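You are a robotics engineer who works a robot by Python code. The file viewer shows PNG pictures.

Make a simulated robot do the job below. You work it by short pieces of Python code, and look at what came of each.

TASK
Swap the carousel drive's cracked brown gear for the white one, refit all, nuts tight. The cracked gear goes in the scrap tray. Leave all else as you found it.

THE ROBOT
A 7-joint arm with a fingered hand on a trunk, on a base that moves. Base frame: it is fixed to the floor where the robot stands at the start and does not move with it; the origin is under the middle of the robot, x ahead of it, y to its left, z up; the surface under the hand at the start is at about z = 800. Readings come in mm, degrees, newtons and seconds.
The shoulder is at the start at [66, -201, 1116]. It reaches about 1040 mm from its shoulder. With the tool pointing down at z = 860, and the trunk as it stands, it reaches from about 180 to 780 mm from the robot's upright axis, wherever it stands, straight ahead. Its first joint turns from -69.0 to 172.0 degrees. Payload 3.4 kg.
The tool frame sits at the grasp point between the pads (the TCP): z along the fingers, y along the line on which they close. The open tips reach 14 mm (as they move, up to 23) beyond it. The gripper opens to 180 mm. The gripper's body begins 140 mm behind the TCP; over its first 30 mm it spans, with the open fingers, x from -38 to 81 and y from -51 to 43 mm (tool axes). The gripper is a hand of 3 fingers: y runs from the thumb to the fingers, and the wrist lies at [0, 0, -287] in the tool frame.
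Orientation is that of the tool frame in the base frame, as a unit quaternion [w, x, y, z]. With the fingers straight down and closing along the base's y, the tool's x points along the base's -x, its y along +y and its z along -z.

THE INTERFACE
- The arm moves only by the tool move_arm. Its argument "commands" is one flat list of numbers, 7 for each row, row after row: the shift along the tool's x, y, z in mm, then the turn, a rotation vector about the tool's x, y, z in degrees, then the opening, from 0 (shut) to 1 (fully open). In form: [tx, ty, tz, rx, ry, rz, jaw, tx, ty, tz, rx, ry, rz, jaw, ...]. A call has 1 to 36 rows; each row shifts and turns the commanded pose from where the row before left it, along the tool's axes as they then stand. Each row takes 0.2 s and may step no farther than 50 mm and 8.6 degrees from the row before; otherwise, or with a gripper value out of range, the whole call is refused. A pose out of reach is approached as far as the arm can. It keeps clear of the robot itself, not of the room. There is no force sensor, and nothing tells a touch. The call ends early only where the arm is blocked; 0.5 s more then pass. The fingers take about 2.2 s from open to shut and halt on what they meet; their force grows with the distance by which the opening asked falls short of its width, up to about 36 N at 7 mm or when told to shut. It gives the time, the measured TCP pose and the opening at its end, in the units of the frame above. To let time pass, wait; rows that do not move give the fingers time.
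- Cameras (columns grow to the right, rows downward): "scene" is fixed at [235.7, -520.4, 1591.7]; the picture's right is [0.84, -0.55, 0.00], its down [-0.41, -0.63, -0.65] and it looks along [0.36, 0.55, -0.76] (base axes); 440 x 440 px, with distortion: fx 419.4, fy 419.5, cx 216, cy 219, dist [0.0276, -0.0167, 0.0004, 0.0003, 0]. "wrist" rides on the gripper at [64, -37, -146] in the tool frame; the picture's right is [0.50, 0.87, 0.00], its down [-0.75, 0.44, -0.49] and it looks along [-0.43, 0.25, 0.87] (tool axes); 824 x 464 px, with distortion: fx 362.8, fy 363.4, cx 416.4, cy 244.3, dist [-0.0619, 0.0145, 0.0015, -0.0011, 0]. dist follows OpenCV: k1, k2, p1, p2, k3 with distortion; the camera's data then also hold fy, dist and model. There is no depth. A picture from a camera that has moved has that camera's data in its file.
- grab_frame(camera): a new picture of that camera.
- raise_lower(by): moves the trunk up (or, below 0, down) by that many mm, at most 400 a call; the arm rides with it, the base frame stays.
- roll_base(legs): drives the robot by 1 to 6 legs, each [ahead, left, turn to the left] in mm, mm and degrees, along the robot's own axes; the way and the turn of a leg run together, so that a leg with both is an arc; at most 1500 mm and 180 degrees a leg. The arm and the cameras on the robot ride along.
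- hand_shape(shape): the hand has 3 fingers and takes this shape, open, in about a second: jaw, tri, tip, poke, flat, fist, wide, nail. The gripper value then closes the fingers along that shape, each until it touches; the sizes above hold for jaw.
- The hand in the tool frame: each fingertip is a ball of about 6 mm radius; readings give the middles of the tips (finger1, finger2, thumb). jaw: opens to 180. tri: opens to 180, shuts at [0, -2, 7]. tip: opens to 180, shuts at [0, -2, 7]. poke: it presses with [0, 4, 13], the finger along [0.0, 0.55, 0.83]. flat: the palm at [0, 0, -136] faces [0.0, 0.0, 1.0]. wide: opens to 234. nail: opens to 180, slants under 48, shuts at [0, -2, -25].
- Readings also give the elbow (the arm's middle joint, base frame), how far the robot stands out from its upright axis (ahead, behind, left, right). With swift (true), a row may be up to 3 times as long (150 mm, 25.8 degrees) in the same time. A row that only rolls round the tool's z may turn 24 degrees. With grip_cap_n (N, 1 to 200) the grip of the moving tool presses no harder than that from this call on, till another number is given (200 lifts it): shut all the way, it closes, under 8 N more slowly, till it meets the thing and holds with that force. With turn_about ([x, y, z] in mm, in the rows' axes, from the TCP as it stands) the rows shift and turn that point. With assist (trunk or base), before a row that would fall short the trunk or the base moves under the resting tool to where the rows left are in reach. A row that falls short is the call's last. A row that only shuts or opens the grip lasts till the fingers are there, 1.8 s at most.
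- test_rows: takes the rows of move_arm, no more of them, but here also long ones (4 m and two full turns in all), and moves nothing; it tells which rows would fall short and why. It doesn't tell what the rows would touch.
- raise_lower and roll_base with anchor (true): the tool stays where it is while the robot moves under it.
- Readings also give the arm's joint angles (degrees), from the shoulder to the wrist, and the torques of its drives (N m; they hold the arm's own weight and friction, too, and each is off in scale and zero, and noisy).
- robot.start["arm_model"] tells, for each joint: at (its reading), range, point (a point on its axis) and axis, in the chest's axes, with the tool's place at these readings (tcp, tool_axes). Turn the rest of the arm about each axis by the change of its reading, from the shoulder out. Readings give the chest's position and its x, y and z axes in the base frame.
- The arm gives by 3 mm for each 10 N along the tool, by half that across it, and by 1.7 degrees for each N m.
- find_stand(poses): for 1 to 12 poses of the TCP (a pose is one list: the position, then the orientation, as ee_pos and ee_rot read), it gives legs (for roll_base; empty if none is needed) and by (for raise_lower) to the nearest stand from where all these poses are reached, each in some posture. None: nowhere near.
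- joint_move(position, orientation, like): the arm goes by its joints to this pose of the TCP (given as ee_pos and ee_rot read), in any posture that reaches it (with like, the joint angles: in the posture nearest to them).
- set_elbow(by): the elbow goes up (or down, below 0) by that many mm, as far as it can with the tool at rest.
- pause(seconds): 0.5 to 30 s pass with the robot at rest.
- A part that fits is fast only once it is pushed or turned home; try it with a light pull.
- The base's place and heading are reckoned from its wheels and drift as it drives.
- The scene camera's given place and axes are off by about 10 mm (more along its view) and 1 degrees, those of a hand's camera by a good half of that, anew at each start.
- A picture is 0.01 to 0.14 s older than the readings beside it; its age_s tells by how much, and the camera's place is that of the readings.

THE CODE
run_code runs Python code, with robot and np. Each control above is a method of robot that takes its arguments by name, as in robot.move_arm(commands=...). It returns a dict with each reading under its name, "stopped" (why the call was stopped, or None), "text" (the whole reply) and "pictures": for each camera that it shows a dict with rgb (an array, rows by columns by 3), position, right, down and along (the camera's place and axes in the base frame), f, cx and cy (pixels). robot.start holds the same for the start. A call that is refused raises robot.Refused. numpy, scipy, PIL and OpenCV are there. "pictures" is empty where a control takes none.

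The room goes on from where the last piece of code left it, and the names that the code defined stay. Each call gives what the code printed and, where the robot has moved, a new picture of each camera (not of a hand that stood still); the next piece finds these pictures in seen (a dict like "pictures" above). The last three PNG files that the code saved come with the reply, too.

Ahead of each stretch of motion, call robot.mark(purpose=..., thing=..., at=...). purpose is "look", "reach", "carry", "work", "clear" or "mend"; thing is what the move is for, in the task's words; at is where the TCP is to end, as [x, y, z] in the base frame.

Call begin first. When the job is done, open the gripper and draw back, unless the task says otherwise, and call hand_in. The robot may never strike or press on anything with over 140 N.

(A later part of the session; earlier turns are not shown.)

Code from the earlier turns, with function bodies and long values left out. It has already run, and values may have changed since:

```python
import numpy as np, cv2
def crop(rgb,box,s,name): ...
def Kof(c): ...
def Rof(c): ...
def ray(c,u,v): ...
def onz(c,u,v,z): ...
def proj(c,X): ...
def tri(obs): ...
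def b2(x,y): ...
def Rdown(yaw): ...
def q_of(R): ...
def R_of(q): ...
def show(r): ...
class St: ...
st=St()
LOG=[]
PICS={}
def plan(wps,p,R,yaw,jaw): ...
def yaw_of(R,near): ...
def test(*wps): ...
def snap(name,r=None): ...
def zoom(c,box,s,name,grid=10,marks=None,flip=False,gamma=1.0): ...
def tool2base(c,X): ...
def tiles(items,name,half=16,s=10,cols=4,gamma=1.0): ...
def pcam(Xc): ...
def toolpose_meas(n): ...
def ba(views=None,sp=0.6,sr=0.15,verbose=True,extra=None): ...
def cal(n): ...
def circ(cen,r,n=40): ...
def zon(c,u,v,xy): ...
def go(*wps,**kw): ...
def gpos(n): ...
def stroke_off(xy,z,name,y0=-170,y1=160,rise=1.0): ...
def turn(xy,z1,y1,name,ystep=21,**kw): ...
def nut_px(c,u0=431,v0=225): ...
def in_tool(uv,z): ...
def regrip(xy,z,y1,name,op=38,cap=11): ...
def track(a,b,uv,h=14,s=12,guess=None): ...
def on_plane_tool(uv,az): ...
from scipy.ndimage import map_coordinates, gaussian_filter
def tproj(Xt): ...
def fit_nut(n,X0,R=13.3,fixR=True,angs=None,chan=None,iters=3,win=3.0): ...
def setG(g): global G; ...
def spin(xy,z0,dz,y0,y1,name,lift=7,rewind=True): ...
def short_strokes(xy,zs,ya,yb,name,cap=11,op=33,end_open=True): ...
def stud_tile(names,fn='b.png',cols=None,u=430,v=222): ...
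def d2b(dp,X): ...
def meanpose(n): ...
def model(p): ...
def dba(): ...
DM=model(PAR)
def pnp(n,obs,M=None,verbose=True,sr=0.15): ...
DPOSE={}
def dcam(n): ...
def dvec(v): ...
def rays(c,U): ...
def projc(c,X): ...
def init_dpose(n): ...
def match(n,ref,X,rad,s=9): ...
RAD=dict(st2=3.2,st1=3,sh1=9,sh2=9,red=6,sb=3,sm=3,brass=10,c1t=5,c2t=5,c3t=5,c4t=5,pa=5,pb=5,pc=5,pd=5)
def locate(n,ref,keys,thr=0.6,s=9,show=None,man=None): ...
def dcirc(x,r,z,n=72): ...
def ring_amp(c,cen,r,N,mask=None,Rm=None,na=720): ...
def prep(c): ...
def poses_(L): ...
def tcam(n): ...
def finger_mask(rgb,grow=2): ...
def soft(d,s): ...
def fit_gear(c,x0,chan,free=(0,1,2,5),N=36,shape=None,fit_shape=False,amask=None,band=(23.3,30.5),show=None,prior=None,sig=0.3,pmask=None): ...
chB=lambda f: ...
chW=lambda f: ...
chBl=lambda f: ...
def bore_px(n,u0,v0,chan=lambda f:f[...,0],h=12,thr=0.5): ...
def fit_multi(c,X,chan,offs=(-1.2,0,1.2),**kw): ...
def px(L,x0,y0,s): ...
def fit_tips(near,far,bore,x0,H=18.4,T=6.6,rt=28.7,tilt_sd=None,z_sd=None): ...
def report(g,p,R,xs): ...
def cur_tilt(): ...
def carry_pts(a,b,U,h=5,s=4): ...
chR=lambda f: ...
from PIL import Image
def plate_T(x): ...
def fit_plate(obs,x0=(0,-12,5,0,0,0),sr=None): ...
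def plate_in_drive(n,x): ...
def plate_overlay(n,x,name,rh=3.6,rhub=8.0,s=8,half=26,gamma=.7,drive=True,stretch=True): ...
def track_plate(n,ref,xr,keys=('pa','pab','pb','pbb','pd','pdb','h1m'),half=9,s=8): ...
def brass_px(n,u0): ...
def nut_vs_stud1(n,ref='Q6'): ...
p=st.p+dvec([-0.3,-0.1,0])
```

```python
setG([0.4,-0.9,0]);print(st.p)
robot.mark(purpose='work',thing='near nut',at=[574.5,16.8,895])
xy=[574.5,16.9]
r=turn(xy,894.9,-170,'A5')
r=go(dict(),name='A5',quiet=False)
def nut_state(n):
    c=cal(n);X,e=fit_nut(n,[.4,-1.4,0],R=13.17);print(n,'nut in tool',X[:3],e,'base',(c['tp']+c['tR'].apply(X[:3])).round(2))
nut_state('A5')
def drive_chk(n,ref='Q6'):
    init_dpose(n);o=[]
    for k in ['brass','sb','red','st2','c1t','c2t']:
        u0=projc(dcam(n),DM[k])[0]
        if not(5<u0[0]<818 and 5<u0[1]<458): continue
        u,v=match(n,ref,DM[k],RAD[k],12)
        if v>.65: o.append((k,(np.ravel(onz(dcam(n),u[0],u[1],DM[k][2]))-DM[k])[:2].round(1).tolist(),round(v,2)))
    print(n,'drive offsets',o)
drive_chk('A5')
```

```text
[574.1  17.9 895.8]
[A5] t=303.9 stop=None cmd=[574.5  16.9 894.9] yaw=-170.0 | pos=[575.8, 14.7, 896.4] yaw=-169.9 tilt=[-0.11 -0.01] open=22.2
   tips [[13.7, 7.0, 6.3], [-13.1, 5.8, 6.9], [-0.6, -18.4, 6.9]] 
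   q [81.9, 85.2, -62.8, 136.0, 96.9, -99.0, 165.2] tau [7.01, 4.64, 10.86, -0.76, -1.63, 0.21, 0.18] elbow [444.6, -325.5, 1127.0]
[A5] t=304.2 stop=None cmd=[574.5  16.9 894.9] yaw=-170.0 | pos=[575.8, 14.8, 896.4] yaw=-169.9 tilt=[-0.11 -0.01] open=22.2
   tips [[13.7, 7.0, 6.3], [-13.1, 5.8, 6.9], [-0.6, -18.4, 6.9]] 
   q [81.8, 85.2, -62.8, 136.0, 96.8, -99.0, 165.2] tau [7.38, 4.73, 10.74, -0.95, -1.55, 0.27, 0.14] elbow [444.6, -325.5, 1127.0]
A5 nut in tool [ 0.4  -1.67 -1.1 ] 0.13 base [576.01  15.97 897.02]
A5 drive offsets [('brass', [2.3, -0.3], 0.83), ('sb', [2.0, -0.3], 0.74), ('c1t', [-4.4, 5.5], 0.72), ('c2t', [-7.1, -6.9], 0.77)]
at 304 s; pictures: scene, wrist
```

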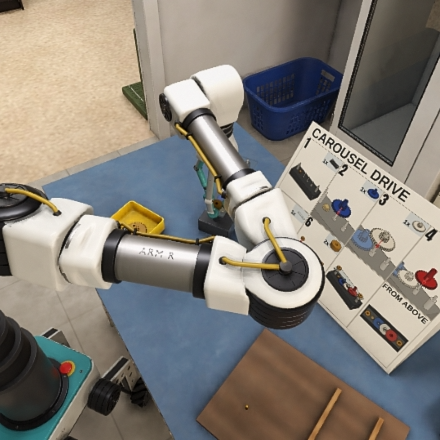

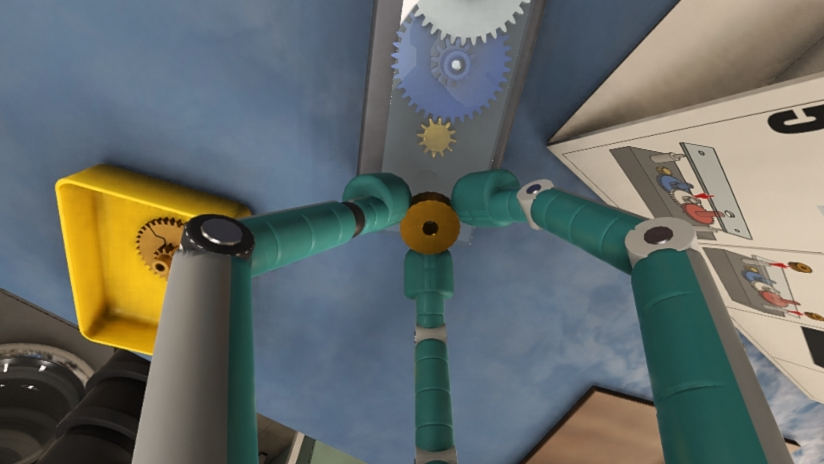

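```python
for l in LOG[:45]:
    print(l[0].round(1),round(l[1]),round(l[2]*180),l[3]['t'],l[3]['opening'],'q7',l[3]['joint angles'][6],'tau7',l[3]['joint torques'][6])
```

```text
[635. 150. 975.] -90 180 9.1 180.0 q7 88.4 tau7 0.2
[603.  54. 945.] -160 80 11.6 77.6 q7 155.7 tau7 0.13
[591.7  46.4 901.5] -170 50 13.1 49.8 q7 166.7 tau7 0.14
[592.   46.2 896. ] -170 0 14.9 27.6 q7 166.7 tau7 0.02
[592.   46.2 896. ] -80 0 17.8 27.7 q7 76.5 tau7 0.1
[592.   46.2 896. ] 30 0 19.6 28.0 q7 -33.3 tau7 0.12
[592.   46.2 896. ] 160 0 21.6 27.9 q7 -163.2 tau7 0.1
[592.1  46.3 897. ] -170 42 26.3 42.0 q7 166.6 tau7 0.16
[592.1  46.3 898. ] 160 0 30.7 0.1 q7 -162.8 tau7 0.11
[573.7  17.  904. ] -170 50 35.5 48.9 q7 165.5 tau7 0.09
[574.8  16.4 895. ] -170 0 37.7 22.5 q7 165.1 tau7 0.14
[574.8  16.4 895. ] -60 0 39.7 22.2 q7 55.4 tau7 0.12
[574.8  16.4 895. ] 160 0 42.6 21.9 q7 -164.3 tau7 0.09
[574.8  16.4 895.7] -170 0 48.6 23.5 q7 165.7 tau7 0.15
[574.8  16.4 897.2] 160 0 52.9 23.2 q7 -164.4 tau7 0.11
[574.8  16.4 899.2] 160 0 53.7 23.4 q7 -164.4 tau7 0.17
[574.8  16.4 897. ] 160 38 55.4 40.0 q7 -164.2 tau7 0.13
[574.8  16.4 897. ] -170 38 58.8 39.9 q7 165.6 tau7 0.14
[574.8  16.4 897. ] -170 0 60.1 20.3 q7 165.6 tau7 0.15
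[574.8  16.4 899.5] 160 0 64.3 20.9 q7 -164.4 tau7 0.13
[574.8  16.4 898. ] -170 0 69.9 20.1 q7 165.4 tau7 0.16
[574.8  16.4 900.7] 160 0 74.2 20.1 q7 -164.0 tau7 0.12
[574.8  16.4 904. ] 160 0 75.0 20.1 q7 -164.0 tau7 0.22
[574.8  16.4 918. ] 160 0 75.9 20.1 q7 -163.5 tau7 0.08
[558. 163. 822.] 0 0 78.8 20.1 q7 11.4 tau7 0.18
[558. 163. 814.] 0 0 79.6 20.1 q7 11.1 tau7 0.14
[558. 163. 812.] 0 0 80.3 20.7 q7 11.0 tau7 0.13
[558. 163. 814.] 0 42 82.1 37.2 q7 11.2 tau7 0.16
[733. 110. 925.] -180 42 85.4 40.7 q7 163.4 tau7 0.13
[730.1 107.8 900. ] -150 36 87.2 36.6 q7 133.6 tau7 0.19
[729.6 107.8 895.2] -153 0 89.6 25.6 q7 136.7 tau7 0.14
[729.6 107.8 895.2] -120 0 91.2 25.8 q7 103.4 tau7 0.12
[729.6 107.8 895.2] -88 0 92.4 24.7 q7 71.2 tau7 0.09
[729.6 107.8 895.2] -88 34 94.1 33.1 q7 71.3 tau7 0.13
[729.3 107.8 911. ] -183 9 95.9 10.0 q7 166.6 tau7 0.16
[729.3 107.8 903.8] -183 9 96.7 10.6 q7 166.6 tau7 0.07
[729.3 107.8 903.8] -70 9 98.9 8.9 q7 53.7 tau7 0.11
[729.3 107.8 905. ] 148 9 101.8 9.0 q7 -164.2 tau7 0.13
[729.3 107.8 912. ] -183 9 105.4 8.4 q7 166.6 tau7 0.19
[729.3 107.8 906.2] 148 9 109.6 8.3 q7 -164.1 tau7 0.1
[729.3 107.8 913.2] -183 9 113.4 8.4 q7 166.8 tau7 0.18
[729.3 107.8 907.2] 148 9 117.3 9.9 q7 -164.4 tau7 0.14
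[729.3 107.8 914.2] -183 9 121.2 10.2 q7 166.9 tau7 0.17
[729.3 107.8 908.2] 148 9 125.1 9.3 q7 -164.3 tau7 0.16
[729.3 107.8 915.2] -183 9 128.8 7.7 q7 166.4 tau7 0.2
at 304 s; pictures: none, as the robot has not moved
```

```python
setG([0.4,-1.3,0]);xy=[574.7,16.6]
def rewind(xy,z,y1,name,op=36,cap=11):
    return go(dict(open=op),dict(p=[*xy,z],yaw=st.yaw+8),dict(yaw=y1,ystep=23.6),dict(open=0),dict(),name=name,grip_cap_n=cap)
r=rewind(xy,896.6,160,'A6');nut_state('A6')
r=turn(xy,895.3,-170,'A7');nut_state('A7');drive_chk('A7')
```

```text
[A6] t=310.0 stop=None cmd=[574.7  16.6 896.6] yaw=160.0 | pos=[575.3, 15.4, 895.9] yaw=160.0 tilt=[-0.07  0.25] open=23.3
   tips [[13.0, 6.5, 7.0], [-12.8, 8.4, 7.0], [-0.6, -18.4, 6.9]] 
   q [74.6, 84.8, -54.8, 135.9, 97.1, -100.0, -164.4] tau [7.21, 6.5, 10.56, 0.12, -0.69, 0.11, 0.18] elbow [443.5, -321.4, 1121.4]
A6 nut in tool [-0.32 -1.74 -0.77] 0.13 base [575.46  16.12 897.02]
[A7] t=314.2 stop=None cmd=[574.7  16.6 895.3] yaw=-170.0 | pos=[575.9, 13.2, 896.7] yaw=-169.9 tilt=[-0.12  0.1 ] open=23.9
   tips [[12.2, 8.6, 5.7], [-10.7, 6.8, 6.6], [0.1, -18.9, 6.4]] 
   q [75.3, 84.9, -56.5, 136.0, 96.3, -99.4, 165.2] tau [7.82, 5.44, 11.97, -0.12, -1.45, 0.94, 0.21] elbow [445.2, -323.1, 1126.2]
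A7 nut in tool [ 0.21 -2.82 -0.45] 0.13 base [575.56  15.53 896.19]
A7 drive offsets [('brass', [1.8, -0.7], 0.82), ('sb', [1.5, -0.8], 0.74), ('c1t', [-5.1, 6.5], 0.75)]
at 314 s; pictures: scene, wrist
```

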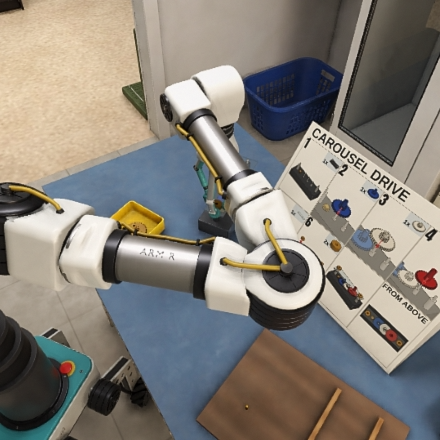

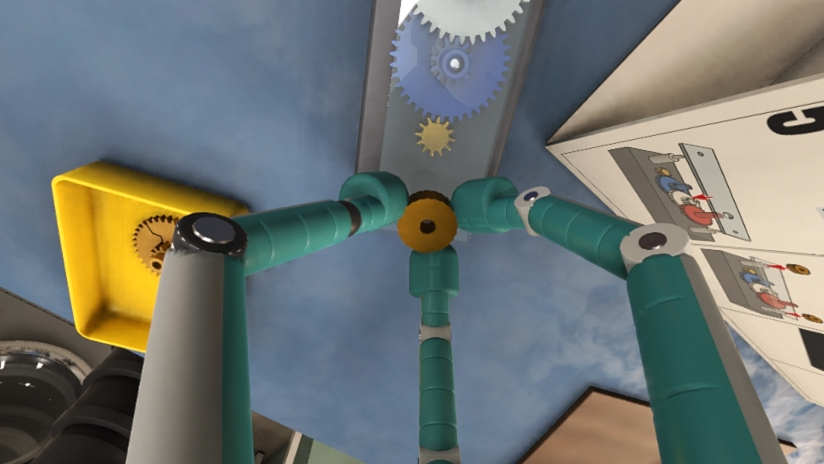

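```python
xy=[574.3,17.3]
r=rewind(xy,896.4,160,'A8');nut_state('A8')
r=turn(xy,895.1,-170,'A9');nut_state('A9');drive_chk('A9')
```

```text
[A8] t=320.0 stop=None cmd=[574.3  17.3 896.4] yaw=160.0 | pos=[574.6, 14.2, 897.1] yaw=160.1 tilt=[-0.13 -0.09] open=23.4
   tips [[12.1, 7.1, 7.6], [-13.5, 7.6, 7.2], [0.8, -18.1, 7.3]] 
   q [78.1, 85.0, -58.7, 136.1, 96.9, -99.5, -164.6] tau [7.3, 5.85, 10.65, 0.1, -0.55, 0.02, 0.16] elbow [443.8, -321.5, 1126.8]
A8 nut in tool [-0.53 -1.   -0.23] 0.13 base [574.6   15.32 896.86]
[A9] t=324.2 stop=None cmd=[574.3  17.3 895.1] yaw=-170.0 | pos=[576.5, 15.2, 895.6] yaw=-169.8 tilt=[ 0.02 -0.23] open=24.7
   tips [[12.4, 7.8, 6.9], [-13.5, 7.6, 7.2], [-0.2, -17.7, 5.8]] 
   q [72.7, 84.9, -53.8, 136.1, 96.0, -99.3, 165.2] tau [7.29, 7.81, 10.94, -0.15, -1.05, -0.71, 0.15] elbow [443.9, -321.2, 1125.1]
A9 nut in tool [-1.16 -0.94  0.49] 0.23 base [575.27  15.7  895.16]
A9 drive offsets [('brass', [1.7, -0.6], 0.82), ('sb', [1.4, -0.7], 0.74), ('c1t', [-3.3, 7.0], 0.73), ('c2t', [-8.4, -1.1], 0.7)]
at 324 s; pictures: scene, wrist
```

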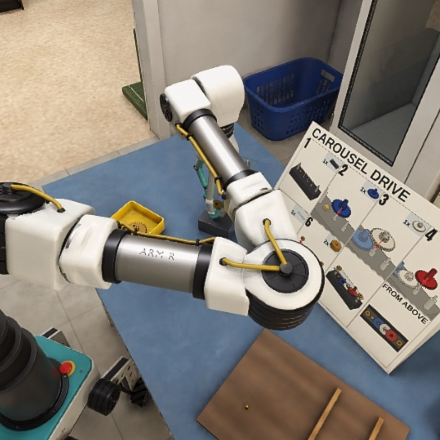

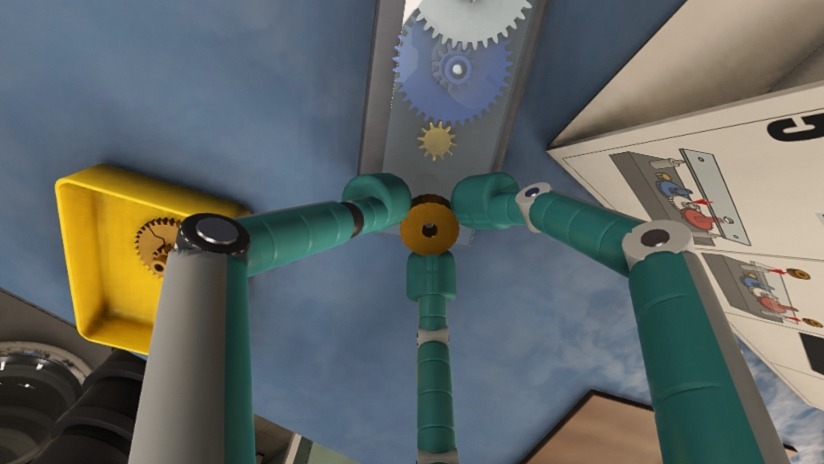

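```python
it=[]
for n in ['N1a','N1g','N1b','N1g2','g3','A5','A7','A9']:
    c=cal(n);X0=[.4,-1.4,c['tp'][2]-894.5]
    X,e=fit_nut(n,X0,R=13.17);u=tproj(X[None,:3])[0];print(n,X,e,(c['tp']+c['tR'].apply(X[:3])).round(2));it.append((n,PICS[n],*u))
tiles(it,'/tmp/t.png',half=14,s=10,cols=4,gamma=.5)
```

```text
N1a [ 0.18  0.28  8.62 13.17] 0.12 [592.22  47.04 892.82]
N1g [-0.13 -0.3   2.03 13.17] 0.48 [591.33  47.14 892.  ]
N1b [ 0.16  0.32  2.7  13.17] 0.12 [592.31  44.29 893.61]
N1g2 [ 0.72 -1.34  0.61 13.17] 0.13 [575.74  15.54 893.76]
g3 [ 0.22 -1.13  0.41 13.17] 0.24 [574.51  16.59 895.99]
A5 [ 0.4  -1.67 -1.11 13.17] 0.13 [576.01  15.97 897.03]
A7 [ 0.2  -2.81 -0.43 13.17] 0.13 [575.55  15.52 896.17]
A9 [-1.17 -0.93  0.52 13.17] 0.15 [575.26  15.69 895.13]
at 324 s; pictures: t.png
```

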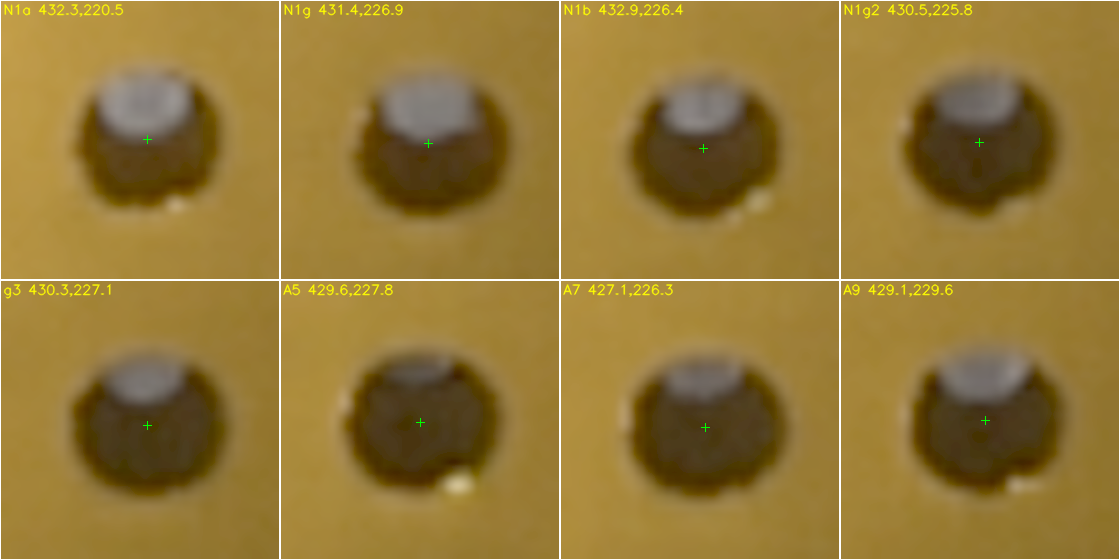

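```python
xy=[574.1,17.0]
r=rewind(xy,896.3,160,'A10');nut_state('A10')
r=turn(xy,895.1,-170,'A11');nut_state('A11');drive_chk('A11')
def bore_tiles(ns,name='/tmp/t.png',z=894):
    it=[]
    for n in ns:
        c=cal(n);X,e=fit_nut(n,[.4,-1.4,c['tp'][2]-z],R=13.17);u=tproj(X[None,:3])[0];it.append((n,PICS[n],*u))
    tiles(it,name,half=14,s=10,cols=4,gamma=.5)
bore_tiles(['N1g','N1b','A9','A11'])
```

```text
[A10] t=330.9 stop=None cmd=[574.1  17.  896.3] yaw=160.0 | pos=[574.7, 13.9, 897.6] yaw=160.4 tilt=[0.15 0.21] open=24.1
   tips [[12.8, 7.1, 6.7], [-13.1, 7.4, 6.1], [-0.2, -17.7, 5.8]] 
   q [67.9, 84.5, -48.2, 136.1, 96.7, -100.3, -164.9] tau [8.79, 9.62, 11.7, -0.55, -1.07, -0.21, 0.13] elbow [444.1, -321.9, 1118.4]
A10 nut in tool [ 0.11 -1.49  1.49] 0.25 base [575.62  15.42 895.55]
[A11] t=335.0 stop=None cmd=[574.1  17.  895.1] yaw=-170.0 | pos=[576.4, 12.8, 895.3] yaw=-169.8 tilt=[0.33 0.14] open=24.7
   tips [[11.8, 8.2, 7.5], [-12.7, 6.9, 6.3], [-0.2, -17.7, 5.8]] 
   q [67.5, 84.7, -48.6, 135.9, 96.1, -99.7, 164.9] tau [7.65, 9.2, 11.4, 0.54, -0.88, 0.12, 0.19] elbow [442.6, -325.9, 1122.8]
A11 nut in tool [-0.43 -1.8   2.2 ] 0.25 base [575.62  15.15 893.02]
A11 drive offsets [('brass', [2.1, -0.8], 0.81), ('sb', [1.6, -0.9], 0.72), ('c1t', [-4.3, 6.7], 0.73)]
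at 335 s; pictures: scene, wrist, t.png
```

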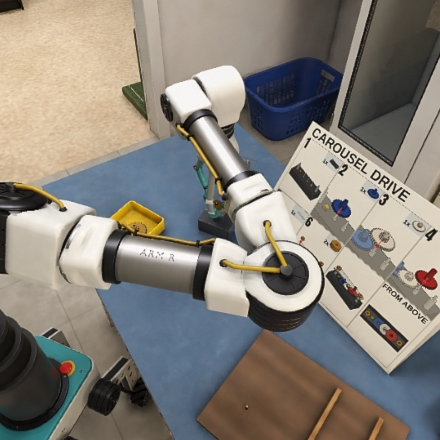

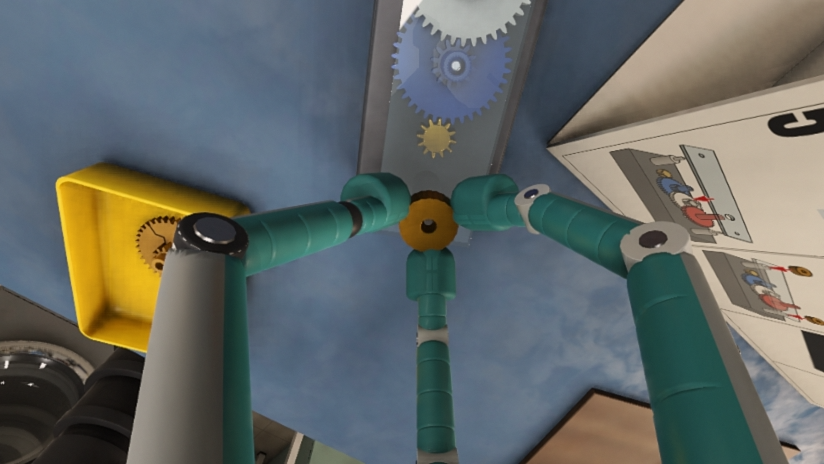

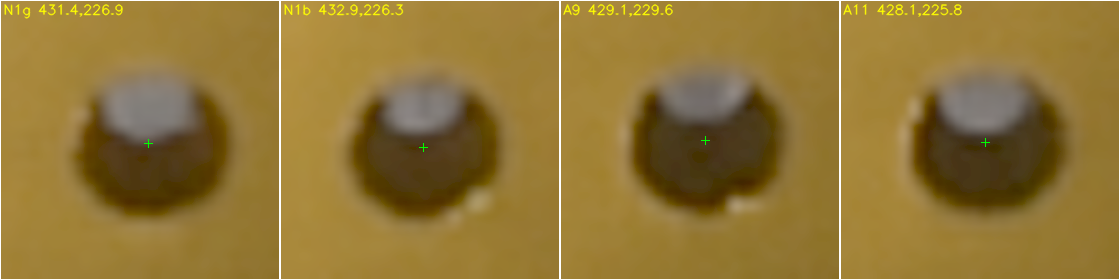

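```python
xy=[574.0,17.2]
r=rewind(xy,895.8,160,'A12');nut_state('A12')
r=go(dict(yaw=66,ystep=23.6),name='A13')
k=0
while st.yaw>-160:
    t7=r['joint torques'][6];ym=yaw_of(R_of(r['ee_rot']),st.yaw)
    print(round(st.yaw),'tau7',t7,'lag',round(ym-st.yaw,2),'open',r['opening'])
    if abs(t7-.14)>.13: break
    k+=1;r=go(dict(yaw=st.yaw-15,ystep=23.6),name=f'A14_{k}',quiet=True)
last=f'A14_{k}' if k else 'A13'
nut_state(last);drive_chk(last)
```

```text
[A12] t=340.8 stop=None cmd=[574.   17.2 895.8] yaw=160.0 | pos=[574.7, 14.2, 896.1] yaw=160.2 tilt=[0.38 0.17] open=20.6
   tips [[13.1, 7.6, 7.1], [-12.8, 6.7, 6.7], [0.2, -17.9, 6.9]] 
   q [68.3, 84.7, -48.8, 136.1, 96.6, -99.9, -164.8] tau [7.85, 8.58, 11.25, -0.11, -0.97, 0.12, 0.12] elbow [444.9, -322.9, 1121.1]
A12 nut in tool [-0.14 -1.45  2.74] 0.27 base [575.68  15.81 893.99]
[A13] t=342.2 stop=None cmd=[574.   17.2 895.8] yaw=66.0 | pos=[574.3, 17.2, 896.5] yaw=66.3 tilt=[ 0.16 -0.03] open=20.7
   tips [[12.6, 9.7, 7.6], [-12.4, 8.0, 7.5], [-0.4, -16.8, 7.0]] 
   q [69.4, 84.3, -50.4, 136.0, 96.2, -99.8, -70.6] tau [9.06, 8.62, 11.78, -1.52, -1.84, -0.26, 0.18] elbow [445.0, -323.4, 1122.8]
66 tau7 0.18 lag 0.33 open 20.7
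51 tau7 0.18 lag 0.18 open 20.7
36 tau7 0.21 lag 0.22 open 20.6
21 tau7 0.23 lag 0.45 open 20.6
6 tau7 0.2 lag 0.65 open 20.6
-9 tau7 0.22 lag 0.17 open 20.7
-24 tau7 0.2 lag 0.57 open 20.8
-39 tau7 0.33 lag 0.72 open 20.8
A14_7 nut in tool [ 0.45 -1.02  3.63] 0.36 base [576.16  17.2  892.81]
A14_7 drive offsets [('red', [3.1, 0.4], 0.89), ('c1t', [-4.8, 1.0], 0.91)]
at 348 s; pictures: scene, wrist
```

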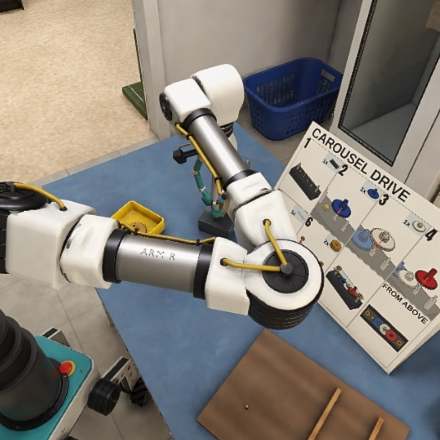

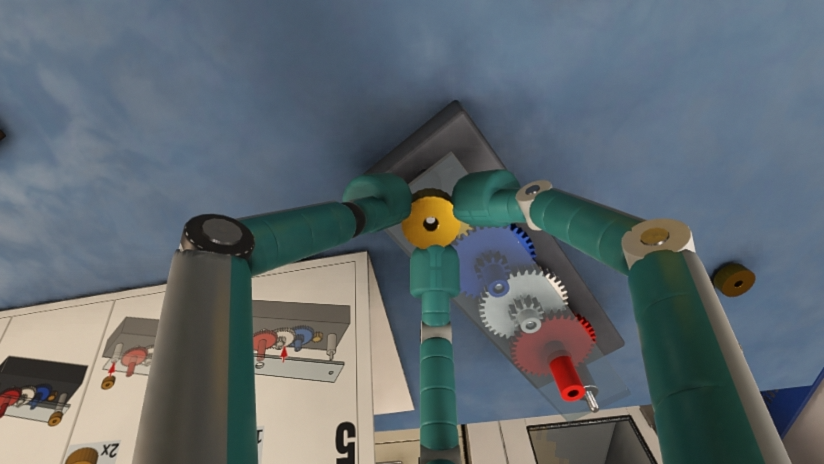

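```python
def knurl(n,N=None,z=893.3,verbose=False):
    c=cal(n);X,e=fit_nut(n,[.4,-1.4,c['tp'][2]-z],R=13.17)
    im=PICS[n]['rgb'].astype(float);s=gaussian_filter(im[...,0]-im[...,2],0.4)
    a=np.radians(np.arange(0,360,1.5));rr=np.linspace(12.3,13.9,9)
    P=X[:3]+np.stack([rr[None]*np.cos(a)[:,None],rr[None]*np.sin(a)[:,None],0*a[:,None]+0*rr[None]],-1)
    u=tproj(P.reshape(-1,3));v=map_coordinates(s,[u[:,1],u[:,0]],order=3).reshape(len(a),-1).mean(1)
    v=v-gaussian_filter(v,6,mode='wrap');F=np.fft.rfft(v)
    if verbose: print(n,[(k,int(abs(F[k]))) for k in np.argsort(-abs(F))[:4]])
    if N: return round(float((-np.degrees(np.angle(F[N]))/N)%(360/N)),1),int(abs(F[N]))
for n in ['A0','A1','A13','A14_1','A14_5','A14_6','A14_7']: knurl(n,verbose=True)
tiles([(n,PICS[n],431,222) for n in ['A14_5','A14_6','A14_7']],'/tmp/t.png',half=36,s=6,cols=3,gamma=.7)
```

```text
A0 [(np.int64(13), 133), (np.int64(15), 114), (np.int64(9), 90), (np.int64(17), 84)]
A1 [(np.int64(15), 302), (np.int64(17), 297), (np.int64(14), 293), (np.int64(16), 285)]
A13 [(np.int64(6), 1028), (np.int64(14), 737), (np.int64(7), 674), (np.int64(17), 616)]
A14_1 [(np.int64(6), 1069), (np.int64(14), 772), (np.int64(8), 660), (np.int64(17), 631)]
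A14_5 [(np.int64(6), 1137), (np.int64(17), 769), (np.int64(14), 751), (np.int64(3), 712)]
A14_6 [(np.int64(6), 1070), (np.int64(7), 806), (np.int64(3), 735), (np.int64(14), 715)]
A14_7 [(np.int64(6), 1136), (np.int64(7), 953), (np.int64(14), 949), (np.int64(3), 755)]
at 348 s; pictures: t.png
```

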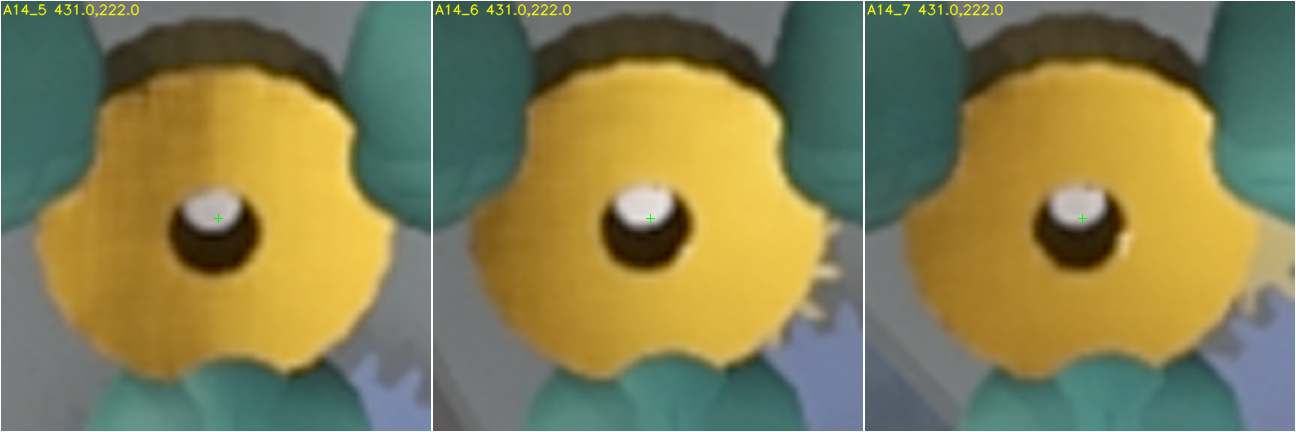

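```python
def ripple(n,z=893.3):
    c=cal(n);X,e=fit_nut(n,[.4,-1.4,c['tp'][2]-z],R=13.17)
    im=PICS[n]['rgb'].astype(float);s=gaussian_filter(im[...,0]-.5*im[...,2],0.4)
    a=np.radians(np.arange(0,360,1.));rr=np.linspace(11.5,14.8,67)
    P=X[:3]+np.stack([rr[None]*np.cos(a)[:,None],rr[None]*np.sin(a)[:,None],0*a[:,None]+0*rr[None]],-1)
    u=tproj(P.reshape(-1,3));v=map_coordinates(s,[u[:,1],u[:,0]],order=3).reshape(len(a),-1)
    g=np.clip(-np.gradient(v,axis=1),0,None)**2;e=(g*rr).sum(1)/(g.sum(1)+1e-9)
    return e-gaussian_filter(e,7,mode='wrap'),e
def knurl(n,arcs=((300,360),),N=24,z=893.3):
    d,e=ripple(n,z);a=np.concatenate([np.arange(*r_) for r_ in arcs]);F=(np.clip(d[a%360],-.2,.2)*np.exp(-1j*N*np.radians(a))).mean()
    return round(float((-np.degrees(np.angle(F))/N)%(360/N)),1),round(float(abs(F)),3)
for n in ['A0','A6','A5']:
    d,e=ripple(n,z={'A0':816,'A6':897,'A5':897}[n]);F=abs(np.fft.rfft(np.clip(d,-.2,.2)));print(n,[(int(k),round(F[k],1)) for k in np.argsort(-F)[:4]])
import matplotlib;matplotlib.use('Agg');import matplotlib.pyplot as plt
plt.figure(figsize=(12,5))
for i,n in enumerate(['A13','A14_2','A14_5','A14_6','A14_7']): plt.plot(np.clip(ripple(n)[0],-.25,.25)+i*.5)
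plt.savefig('/tmp/r.png')
```

```text
A0 [(24, np.float64(14.9)), (16, np.float64(3.7)), (18, np.float64(3.7)), (23, np.float64(3.6))]
A6 [(24, np.float64(14.1)), (23, np.float64(4.3)), (10, np.float64(3.1)), (13, np.float64(3.0))]
A5 [(24, np.float64(11.3)), (10, np.float64(6.6)), (26, np.float64(5.9)), (22, np.float64(4.6))]
Traceback (most recent call last):
  File "code141", line 14, in <module>
    import matplotlib;matplotlib.use('Agg');import matplotlib.pyplot as plt
    ^^^^^^^^^^^^^^^^^
ModuleNotFoundError: No module named 'matplotlib'
at 348 s; pictures: none, as the robot has not moved
```

```python
ARC=((305,355),(70,130),(185,235))
for n in ['A12','A13']+[f'A14_{k}' for k in range(1,8)]:
    print(n,[knurl(n,(a,)) for a in ARC],knurl(n,ARC))
def drive_head(n,ref):
    init_dpose(n);init_dpose(ref);o={}
    for k in ['red','sm','sb','c1t','st2']:
        u0=projc(dcam(n),DM[k])[0]
        if not(5<u0[0]<818 and 5<u0[1]<458): continue
        u,v=match(n,ref,DM[k],RAD[k]+2,14)
        if v>.7: o[k]=(np.ravel(onz(dcam(n),u[0],u[1],DM[k][2]))-DM[k])[:2].round(1).tolist()
    print(n,'vs',ref,o)
drive_head('A14_7','A14_6')
```

```text
A12 [(0.0, 0.045), (1.7, 0.034), (14.5, 0.047)] (0.3, 0.038)
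A13 [(13.0, 0.046), (14.2, 0.034), (12.4, 0.031)] (13.3, 0.035)
A14_1 [(12.4, 0.041), (13.9, 0.037), (12.0, 0.034)] (12.8, 0.035)
A14_2 [(13.0, 0.071), (12.2, 0.033), (14.6, 0.02)] (13.0, 0.039)
A14_3 [(13.1, 0.069), (13.5, 0.02), (11.5, 0.051)] (12.6, 0.042)
A14_4 [(12.8, 0.051), (12.4, 0.026), (10.9, 0.048)] (12.0, 0.038)
A14_5 [(10.5, 0.04), (11.1, 0.027), (10.0, 0.049)] (10.5, 0.037)
A14_6 [(7.0, 0.05), (13.7, 0.026), (6.9, 0.015)] (7.6, 0.011)
A14_7 [(4.8, 0.043), (4.8, 0.05), (3.8, 0.016)] (4.7, 0.037)
A14_7 vs A14_6 {'red': [0.2, 0.1], 'sm': [0.4, 0.1], 'sb': [0.4, 0.2], 'c1t': [0.8, 2.5], 'st2': [0.1, 0.2]}
at 348 s; pictures: none, as the robot has not moved
```

```python
prev='A14_7';ph=4.7
for k in range(1,7):
    n=f'A15_{k}';r=go(dict(yaw=st.yaw-10,ystep=23.6),name=n,quiet=True)
    p_,a_=knurl(n,ARC);slip=(ph-p_+2)%15-2;ph=p_
    print(round(st.yaw),'tau7',r['joint torques'][6],'lag',round(yaw_of(R_of(r['ee_rot']),st.yaw)-st.yaw,2),'phase',p_,a_,'slip',round(slip,1),r['opening'],r['fingertips'])
    init_dpose(n);u,v=match(n,'A14_6',DM['red'],8,20);dy=(np.ravel(onz(dcam(n),u[0],u[1],DM['red'][2]))-DM['red'])[1];print('   hub dy',round(dy,1),round(v,2))
    if abs(dy)>2.5 or slip>8.5: break
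```

```text
-49 tau7 0.38 lag 0.74 phase 1.6 0.047 slip 3.1 20.8 [[14.2, 6.8, 7.3], [-11.0, 8.0, 7.1], [-0.2, -17.8, 7.0]]
   hub dy -0.7 0.97
-59 tau7 0.39 lag 0.75 phase 13.7 0.03 slip 2.9 20.8 [[14.2, 6.8, 7.3], [-9.8, 8.2, 6.6], [-0.2, -17.8, 7.0]]
   hub dy -1.6 0.42
-69 tau7 0.44 lag 0.76 phase 10.3 0.034 slip 3.4 20.8 [[14.2, 6.8, 7.3], [-9.9, 8.4, 6.9], [-0.2, -17.8, 7.0]]
   hub dy 2.9 0.15
at 351 s; pictures: scene, wrist
```

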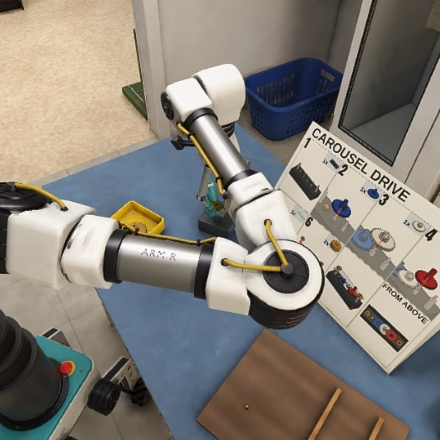

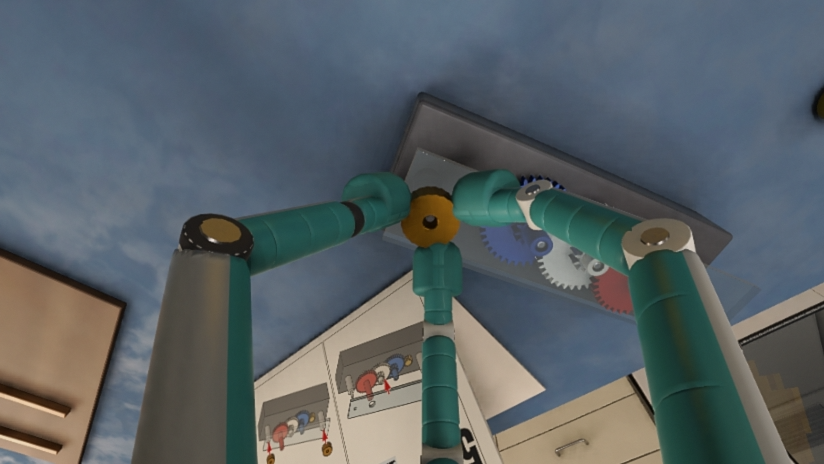

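```python
it=[]
for n in ['A14_6','A14_7','A15_1','A15_2','A15_3']:
    init_dpose(n)
    for k in ['c1t','c3t']:
        u0=projc(dcam(n),DM[k])[0];it.append((n+k,PICS[n],*u0))
tiles(it[::2]+it[1::2],'/tmp/t.png',half=18,s=6,cols=5,gamma=.7)
for n in ['A15_1','A15_2','A15_3']:
    for k in ['c1t','c3t','sb']:
        u,v=match(n,'A14_7',DM[k],7,14);print(n,k,(np.ravel(onz(dcam(n),u[0],u[1],DM[k][2]))-DM[k]).round(1),round(v,2))
```

```text
A15_1 c1t [ 0.  -0.4  0. ] 0.92
A15_1 c3t [4.3 7.  0. ] -0.07
A15_1 sb [-0.6 -0.8  0. ] 0.88
A15_2 c1t [-0.1 -0.3  0. ] 0.8
A15_2 c3t [17.5 -3.9  0. ] 0.7
A15_2 sb [-1. -1.  0.] 0.76
A15_3 c1t [ 0.3 -1.   0. ] 0.7
A15_3 c3t [-2. -1.  0.] 0.97
A15_3 sb [-0.9 -1.4  0. ] 0.79
at 351 s; pictures: t.png
```

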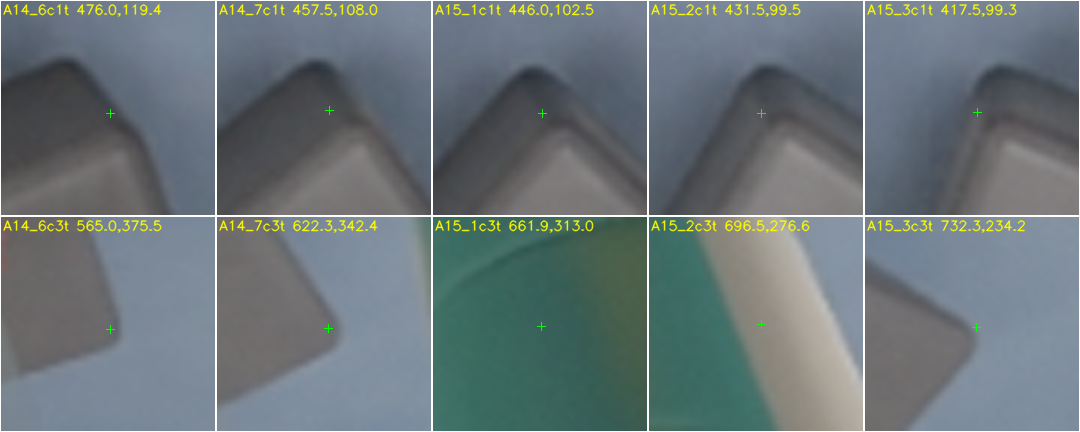

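```python
prev='A15_3'
for k in range(4,9):
    n=f'A15_{k}';r=go(dict(yaw=st.yaw-10,ystep=23.6),name=n,quiet=True)
    p_,a_=knurl(n,ARC);slip=(ph-p_+2)%15-2;ph=p_
    print(round(st.yaw),'tau7',r['joint torques'][6],'lag',round(yaw_of(R_of(r['ee_rot']),st.yaw)-st.yaw,2),'phase',p_,a_,'slip',round(slip,1),r['opening'],r['fingertips'])
    init_dpose(n);u,v=match(n,'A15_3',DM['c3t'],8,20);dy=(np.ravel(onz(dcam(n),u[0],u[1],DM['c3t'][2]))-DM['c3t'])[1];print('   corner dy',round(dy,1),round(v,2))
    if abs(dy)>3.5 or slip>8.0: break
```

```text
-79 tau7 0.52 lag 0.77 phase 4.6 0.023 slip 5.7 20.8 [[14.2, 6.8, 7.3], [-9.4, 10.2, 6.8], [-0.2, -17.8, 7.0]]
   corner dy 0.8 0.99
-89 tau7 0.41 lag 0.94 phase 13.6 0.041 slip 6.0 20.4 [[12.7, 7.1, 6.6], [-9.5, 10.7, 7.2], [0.1, -18.9, 6.3]]
   corner dy 2.1 0.98
-99 tau7 0.25 lag 0.4 phase 2.6 0.009 slip 11.0 20.0 [[-0.2, 12.9, 3.0], [-8.0, 11.3, 6.4], [0.1, -18.9, 6.3]]
   corner dy -0.2 0.98
at 353 s; pictures: scene, wrist
```

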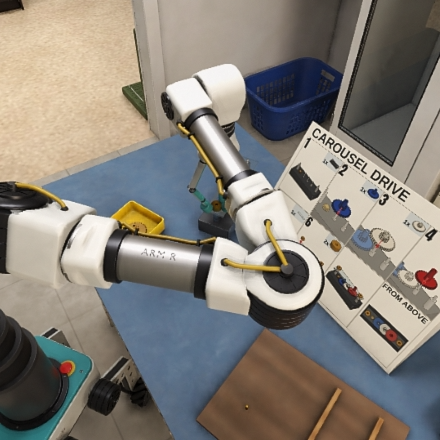

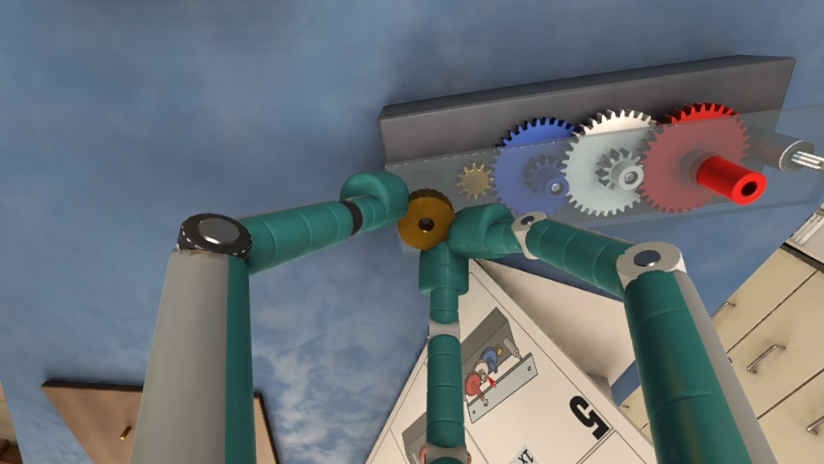

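```python
for n in ['N2b','N2g','N2t0','N2t1','x0']:
    c=cal(n);print(n,round(yaw_of(c['tR'],-100),1),[knurl(n,(a,)) for a in ARC],knurl(n,ARC),fit_nut(n,[.4,-1.4,c['tp'][2]-893.3],R=13.17))
for l in LOG[29:35]: print(round(l[1]),l[3]['fingertips'],l[3]['joint torques'][6])
for n in ['N1a','N1g','N1r1','N1r2','N1r3']:
    c=cal(n);print(n,round(yaw_of(c['tR'],0),1),[knurl(n,(a,)) for a in ARC],knurl(n,ARC))
tiles([(n,PICS[n],431,222) for n in ['N2g','N2t0','N2t1','A15_3','A15_4','A15_5']],'/tmp/t.png',half=50,s=4,cols=3,gamma=.7)
```

```text
N2b -150.0 [(14.0, 0.041), (14.5, 0.042), (14.7, 0.026)] (14.3, 0.037) (array([-0.2 , -1.66,  6.75, 13.17]), 0.13)
N2g -153.1 [(11.2, 0.051), (10.3, 0.022), (13.1, 0.028)] (11.5, 0.03) (array([-0.76, -1.85,  1.84, 13.17]), 0.25)
N2t0 -120.0 [(10.4, 0.042), (11.7, 0.019), (8.5, 0.023)] (10.3, 0.024) (array([-0.99, -1.48,  2.27, 13.17]), 0.25)
N2t1 -87.9 [(5.6, 0.04), (14.1, 0.041), (2.1, 0.006)] (1.4, 0.008) (array([ 0.19, -1.95,  2.25, 13.17]), 0.27)
x0 -88.1 [(4.4, 0.039), (10.2, 0.014), (5.4, 0.014)] (5.4, 0.014) (array([ 0.92, -2.  ,  0.9 , 13.17]), 0.13)
-150 [[21.6, 12.1, 7.6], [-20.8, 12.3, 7.0], [-0.2, -23.8, 6.9]] 0.19
-153 [[13.2, 7.1, 7.0], [-12.6, 8.2, 6.4], [-0.3, -19.5, 5.5]] 0.14
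-120 [[12.8, 6.7, 6.5], [-12.6, 8.2, 6.4], [-0.3, -17.5, 6.4]] 0.12
-88 [[11.1, 9.1, 7.0], [-10.8, 8.3, 6.2], [0.1, -19.1, 5.8]] 0.09
-88 [[19.0, 12.7, 6.7], [-20.8, 10.9, 8.0], [-0.1, -23.2, 6.9]] 0.13
-183 [[9.6, 5.6, 6.8], [-9.2, 5.2, 7.3], [-0.7, -11.6, 7.4]] 0.16
N1a -169.9 [(13.3, 0.052), (13.8, 0.003), (12.3, 0.02)] (13.1, 0.023)
N1g -170.0 [(13.1, 0.054), (1.4, 0.015), (11.5, 0.024)] (13.2, 0.024)
N1r1 -79.7 [(7.5, 0.043), (12.3, 0.036), (9.9, 0.007)] (9.9, 0.017)
N1r2 30.1 [(9.7, 0.046), (11.8, 0.05), (8.8, 0.035)] (10.3, 0.038)
N1r3 160.3 [(10.5, 0.052), (12.4, 0.044), (9.0, 0.047)] (10.7, 0.04)
at 353 s; pictures: t.png
```

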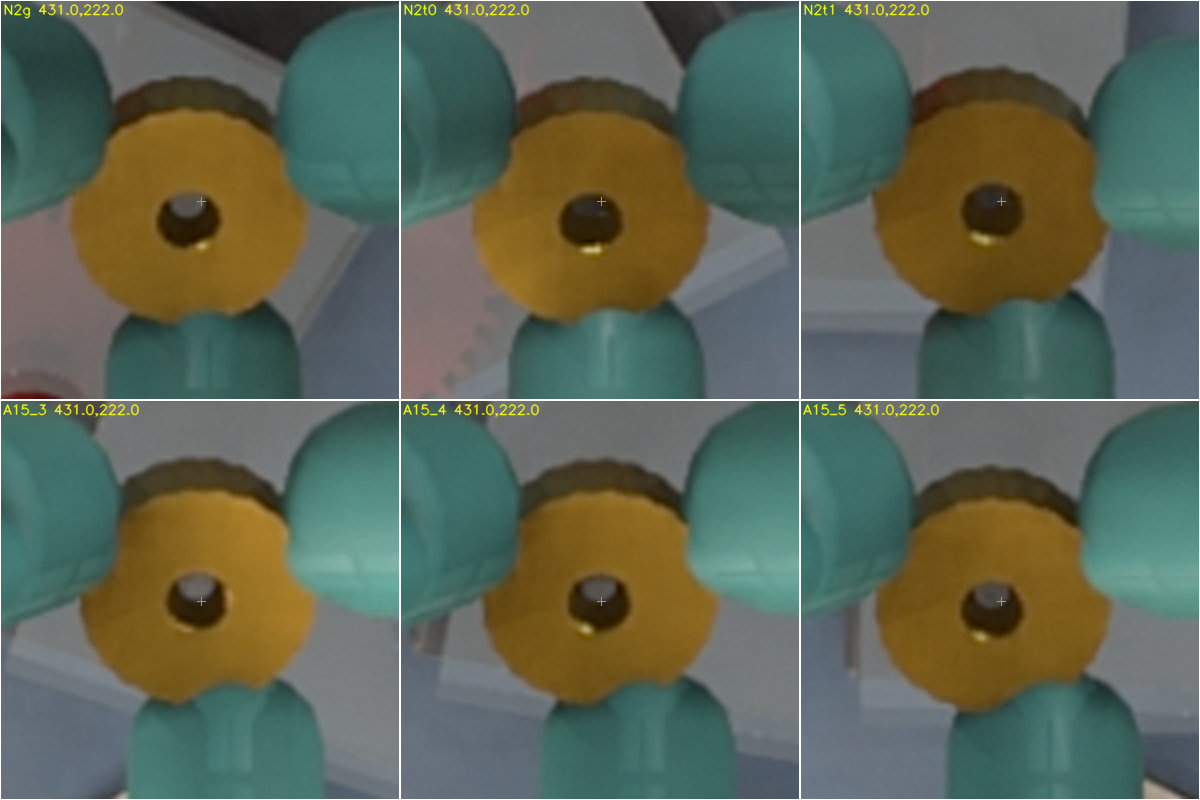

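```python
robot.mark(purpose='clear',thing='near nut',at=[574,17,918])
r=go(dict(open=42),dict(p=[574,17.2,918],step=12),name='A16',quiet=True)
robot.mark(purpose='reach',thing='far nut',at=[703,251,836])
r=go(dict(p=[600,70,925],yaw=-95,step=32),dict(p=[665,190,900],yaw=-88,step=40),dict(p=[697,244,855],yaw=-85,step=30),dict(p=[702.2,251.3,836],step=14),dict(n=2),name='A17')
c=cal('A17');X0=c['tR'].inv().apply(np.array([703.3,250.8,815])-c['tp']);X,e=fit_nut('A17',X0,R=13.17);print(X,e,(c['tp']+c['tR'].apply(X[:3])).round(1))
Image.fromarray(PICS['A16']['rgb']).save('/tmp/a16.png')
```

```text
[A17] t=357.7 stop=None cmd=[702.2 251.3 836. ] yaw=-85.0 | pos=[704.6, 250.2, 838.1] yaw=-85.0 tilt=[0.08 0.08] open=41.0
   tips [[23.9, 13.8, 7.4], [-22.8, 13.6, 7.6], [0.2, -27.2, 6.7]] 
   q [85.5, 44.6, -73.3, 94.7, 81.8, -98.6, 77.6] tau [19.23, 2.49, 12.24, 2.05, -0.92, 0.39, 0.14] elbow [556.8, -85.3, 1080.4]
[ 1.7  -1.72 23.92 13.17] 0.1 [703.6 252.5 814. ]
at 358 s; pictures: scene, wrist, a16.png
```

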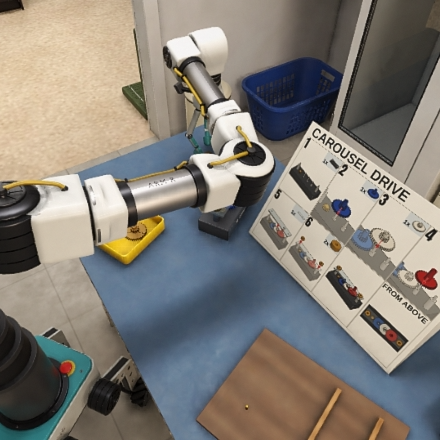

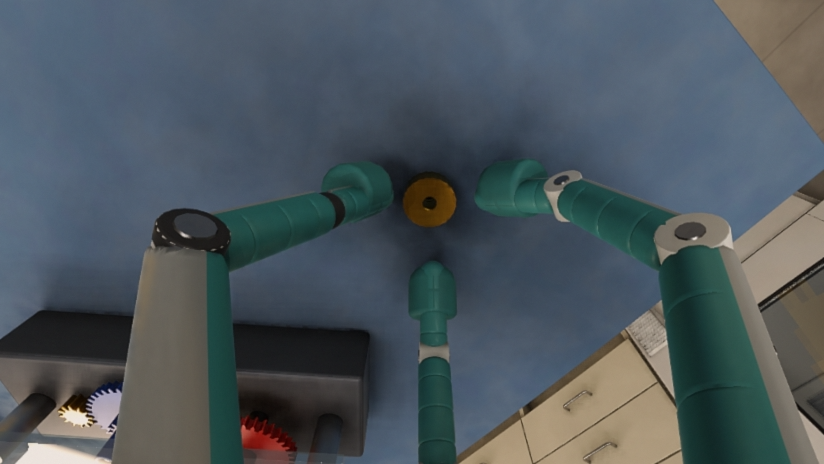

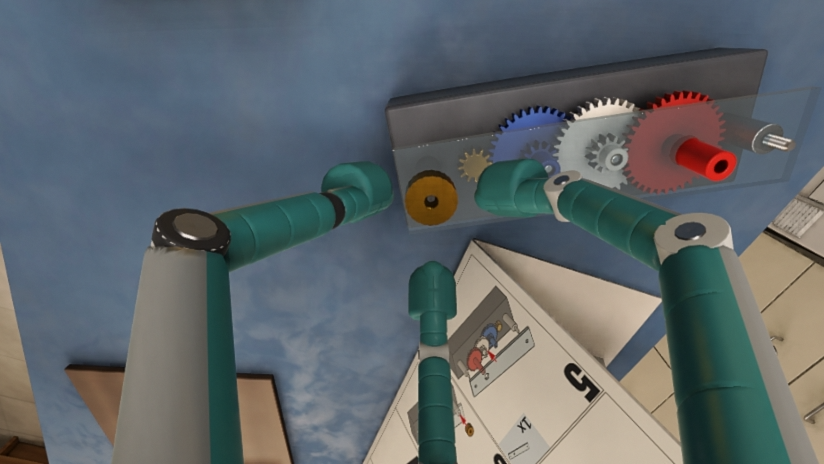

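```python
robot.mark(purpose='reach',thing='far nut',at=[703,252,814])
r=go(dict(p=[701.9,252.4,820],step=9,open=39),dict(p=[701.9,252.4,814.0]),dict(),dict(open=0),dict(n=2),name='A18',grip_cap_n=11)
nut_state('A18')
for l in LOG:
    if abs(l[0][0]-729.5)<3 and abs(l[0][1]-108)<3 and l[3]['t']>125: print(l[0].round(1),round(l[1]),round(l[2]*180),l[3]['t'],l[3]['ee_pos'],l[3]['opening'])
for n in ['N2c','N2d','s3','s6','s9','s12','s14','s14p']: nut_state(n)
ims=[cv2.resize(PICS[n]['rgb'],None,fx=.75,fy=.75,interpolation=cv2.INTER_AREA) for n in ['N2d','s12','s14','s14p']]
Image.fromarray(np.vstack([np.hstack(ims[:2]),np.hstack(ims[2:])])).save('/tmp/m.png')
```

```text
[A18] t=360.3 stop=None cmd=[701.9 252.4 814. ] yaw=-85.0 | pos=[703.9, 250.1, 816.8] yaw=-85.0 tilt=[0.16 0.01] open=20.7
   tips [[14.0, 9.6, 7.6], [-12.3, 8.0, 6.5], [0.3, -16.3, 7.1]] 
   q [83.6, 44.6, -73.8, 94.7, 80.2, -96.8, 77.4] tau [19.62, 2.89, 12.4, 2.16, -0.84, 0.34, 0.18] elbow [557.2, -89.7, 1072.8]
A18 nut in tool [1.12 0.45 2.28] 0.18 base [704.52 251.42 814.45]
[729.3 107.8 908.2] 148 9 125.1 [730.2, 106.1, 908.5] 9.3
[729.3 107.8 915.2] -183 9 128.8 [730.3, 106.8, 915.9] 7.7
[729.3 107.8 900. ] -150 36 131.2 [730.7, 105.4, 899.2] 34.1
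[729.7 108.1 895.6] -155 33 132.1 [730.2, 106.9, 896.7] 32.0
[729.7 108.1 896.2] -155 33 143.2 [730.7, 106.5, 896.8] 34.7
[729.7 108.1 896.7] -155 33 153.5 [730.4, 106.8, 897.0] 34.0
[729.7 108.1 897.3] -155 33 164.8 [731.4, 106.1, 895.8] 32.2
[729.4 108.3 897.9] -155 33 176.1 [731.2, 106.1, 896.0] 33.1
[729.4 108.3 898.1] -85 0 182.0 [733.8, 107.9, 898.3] 24.4
[729.4 108.3 901. ] -85 0 182.9 [731.4, 107.8, 900.7] 24.4
N2c nut in tool [ 1.26 -1.31  5.05] 0.13 base [730.58 107.   894.54]
N2d nut in tool [ 0.2  -1.51  0.43] 0.13 base [729.96 107.89 895.55]
s3 nut in tool [ 0.52 -1.47  0.65] 0.13 base [730.84 107.8  896.91]
s6 nut in tool [-0.26 -1.42  1.09] 0.12 base [729.73 107.69 895.98]
s9 nut in tool [ 0.33 -2.17  0.2 ] 0.13 base [730.79 107.99 896.58]
s12 nut in tool [ 0.61 -2.02 -0.13] 0.13 base [730.59 107.28 897.02]
s14 nut in tool [ 0.31 -1.73  0.12] 0.13 base [731.54 108.29 898.22]
s14p nut in tool [ 0.21 -1.68  0.22] 0.23 base [730.15 107.73 900.14]
at 360 s; pictures: scene, wrist, m.png
```

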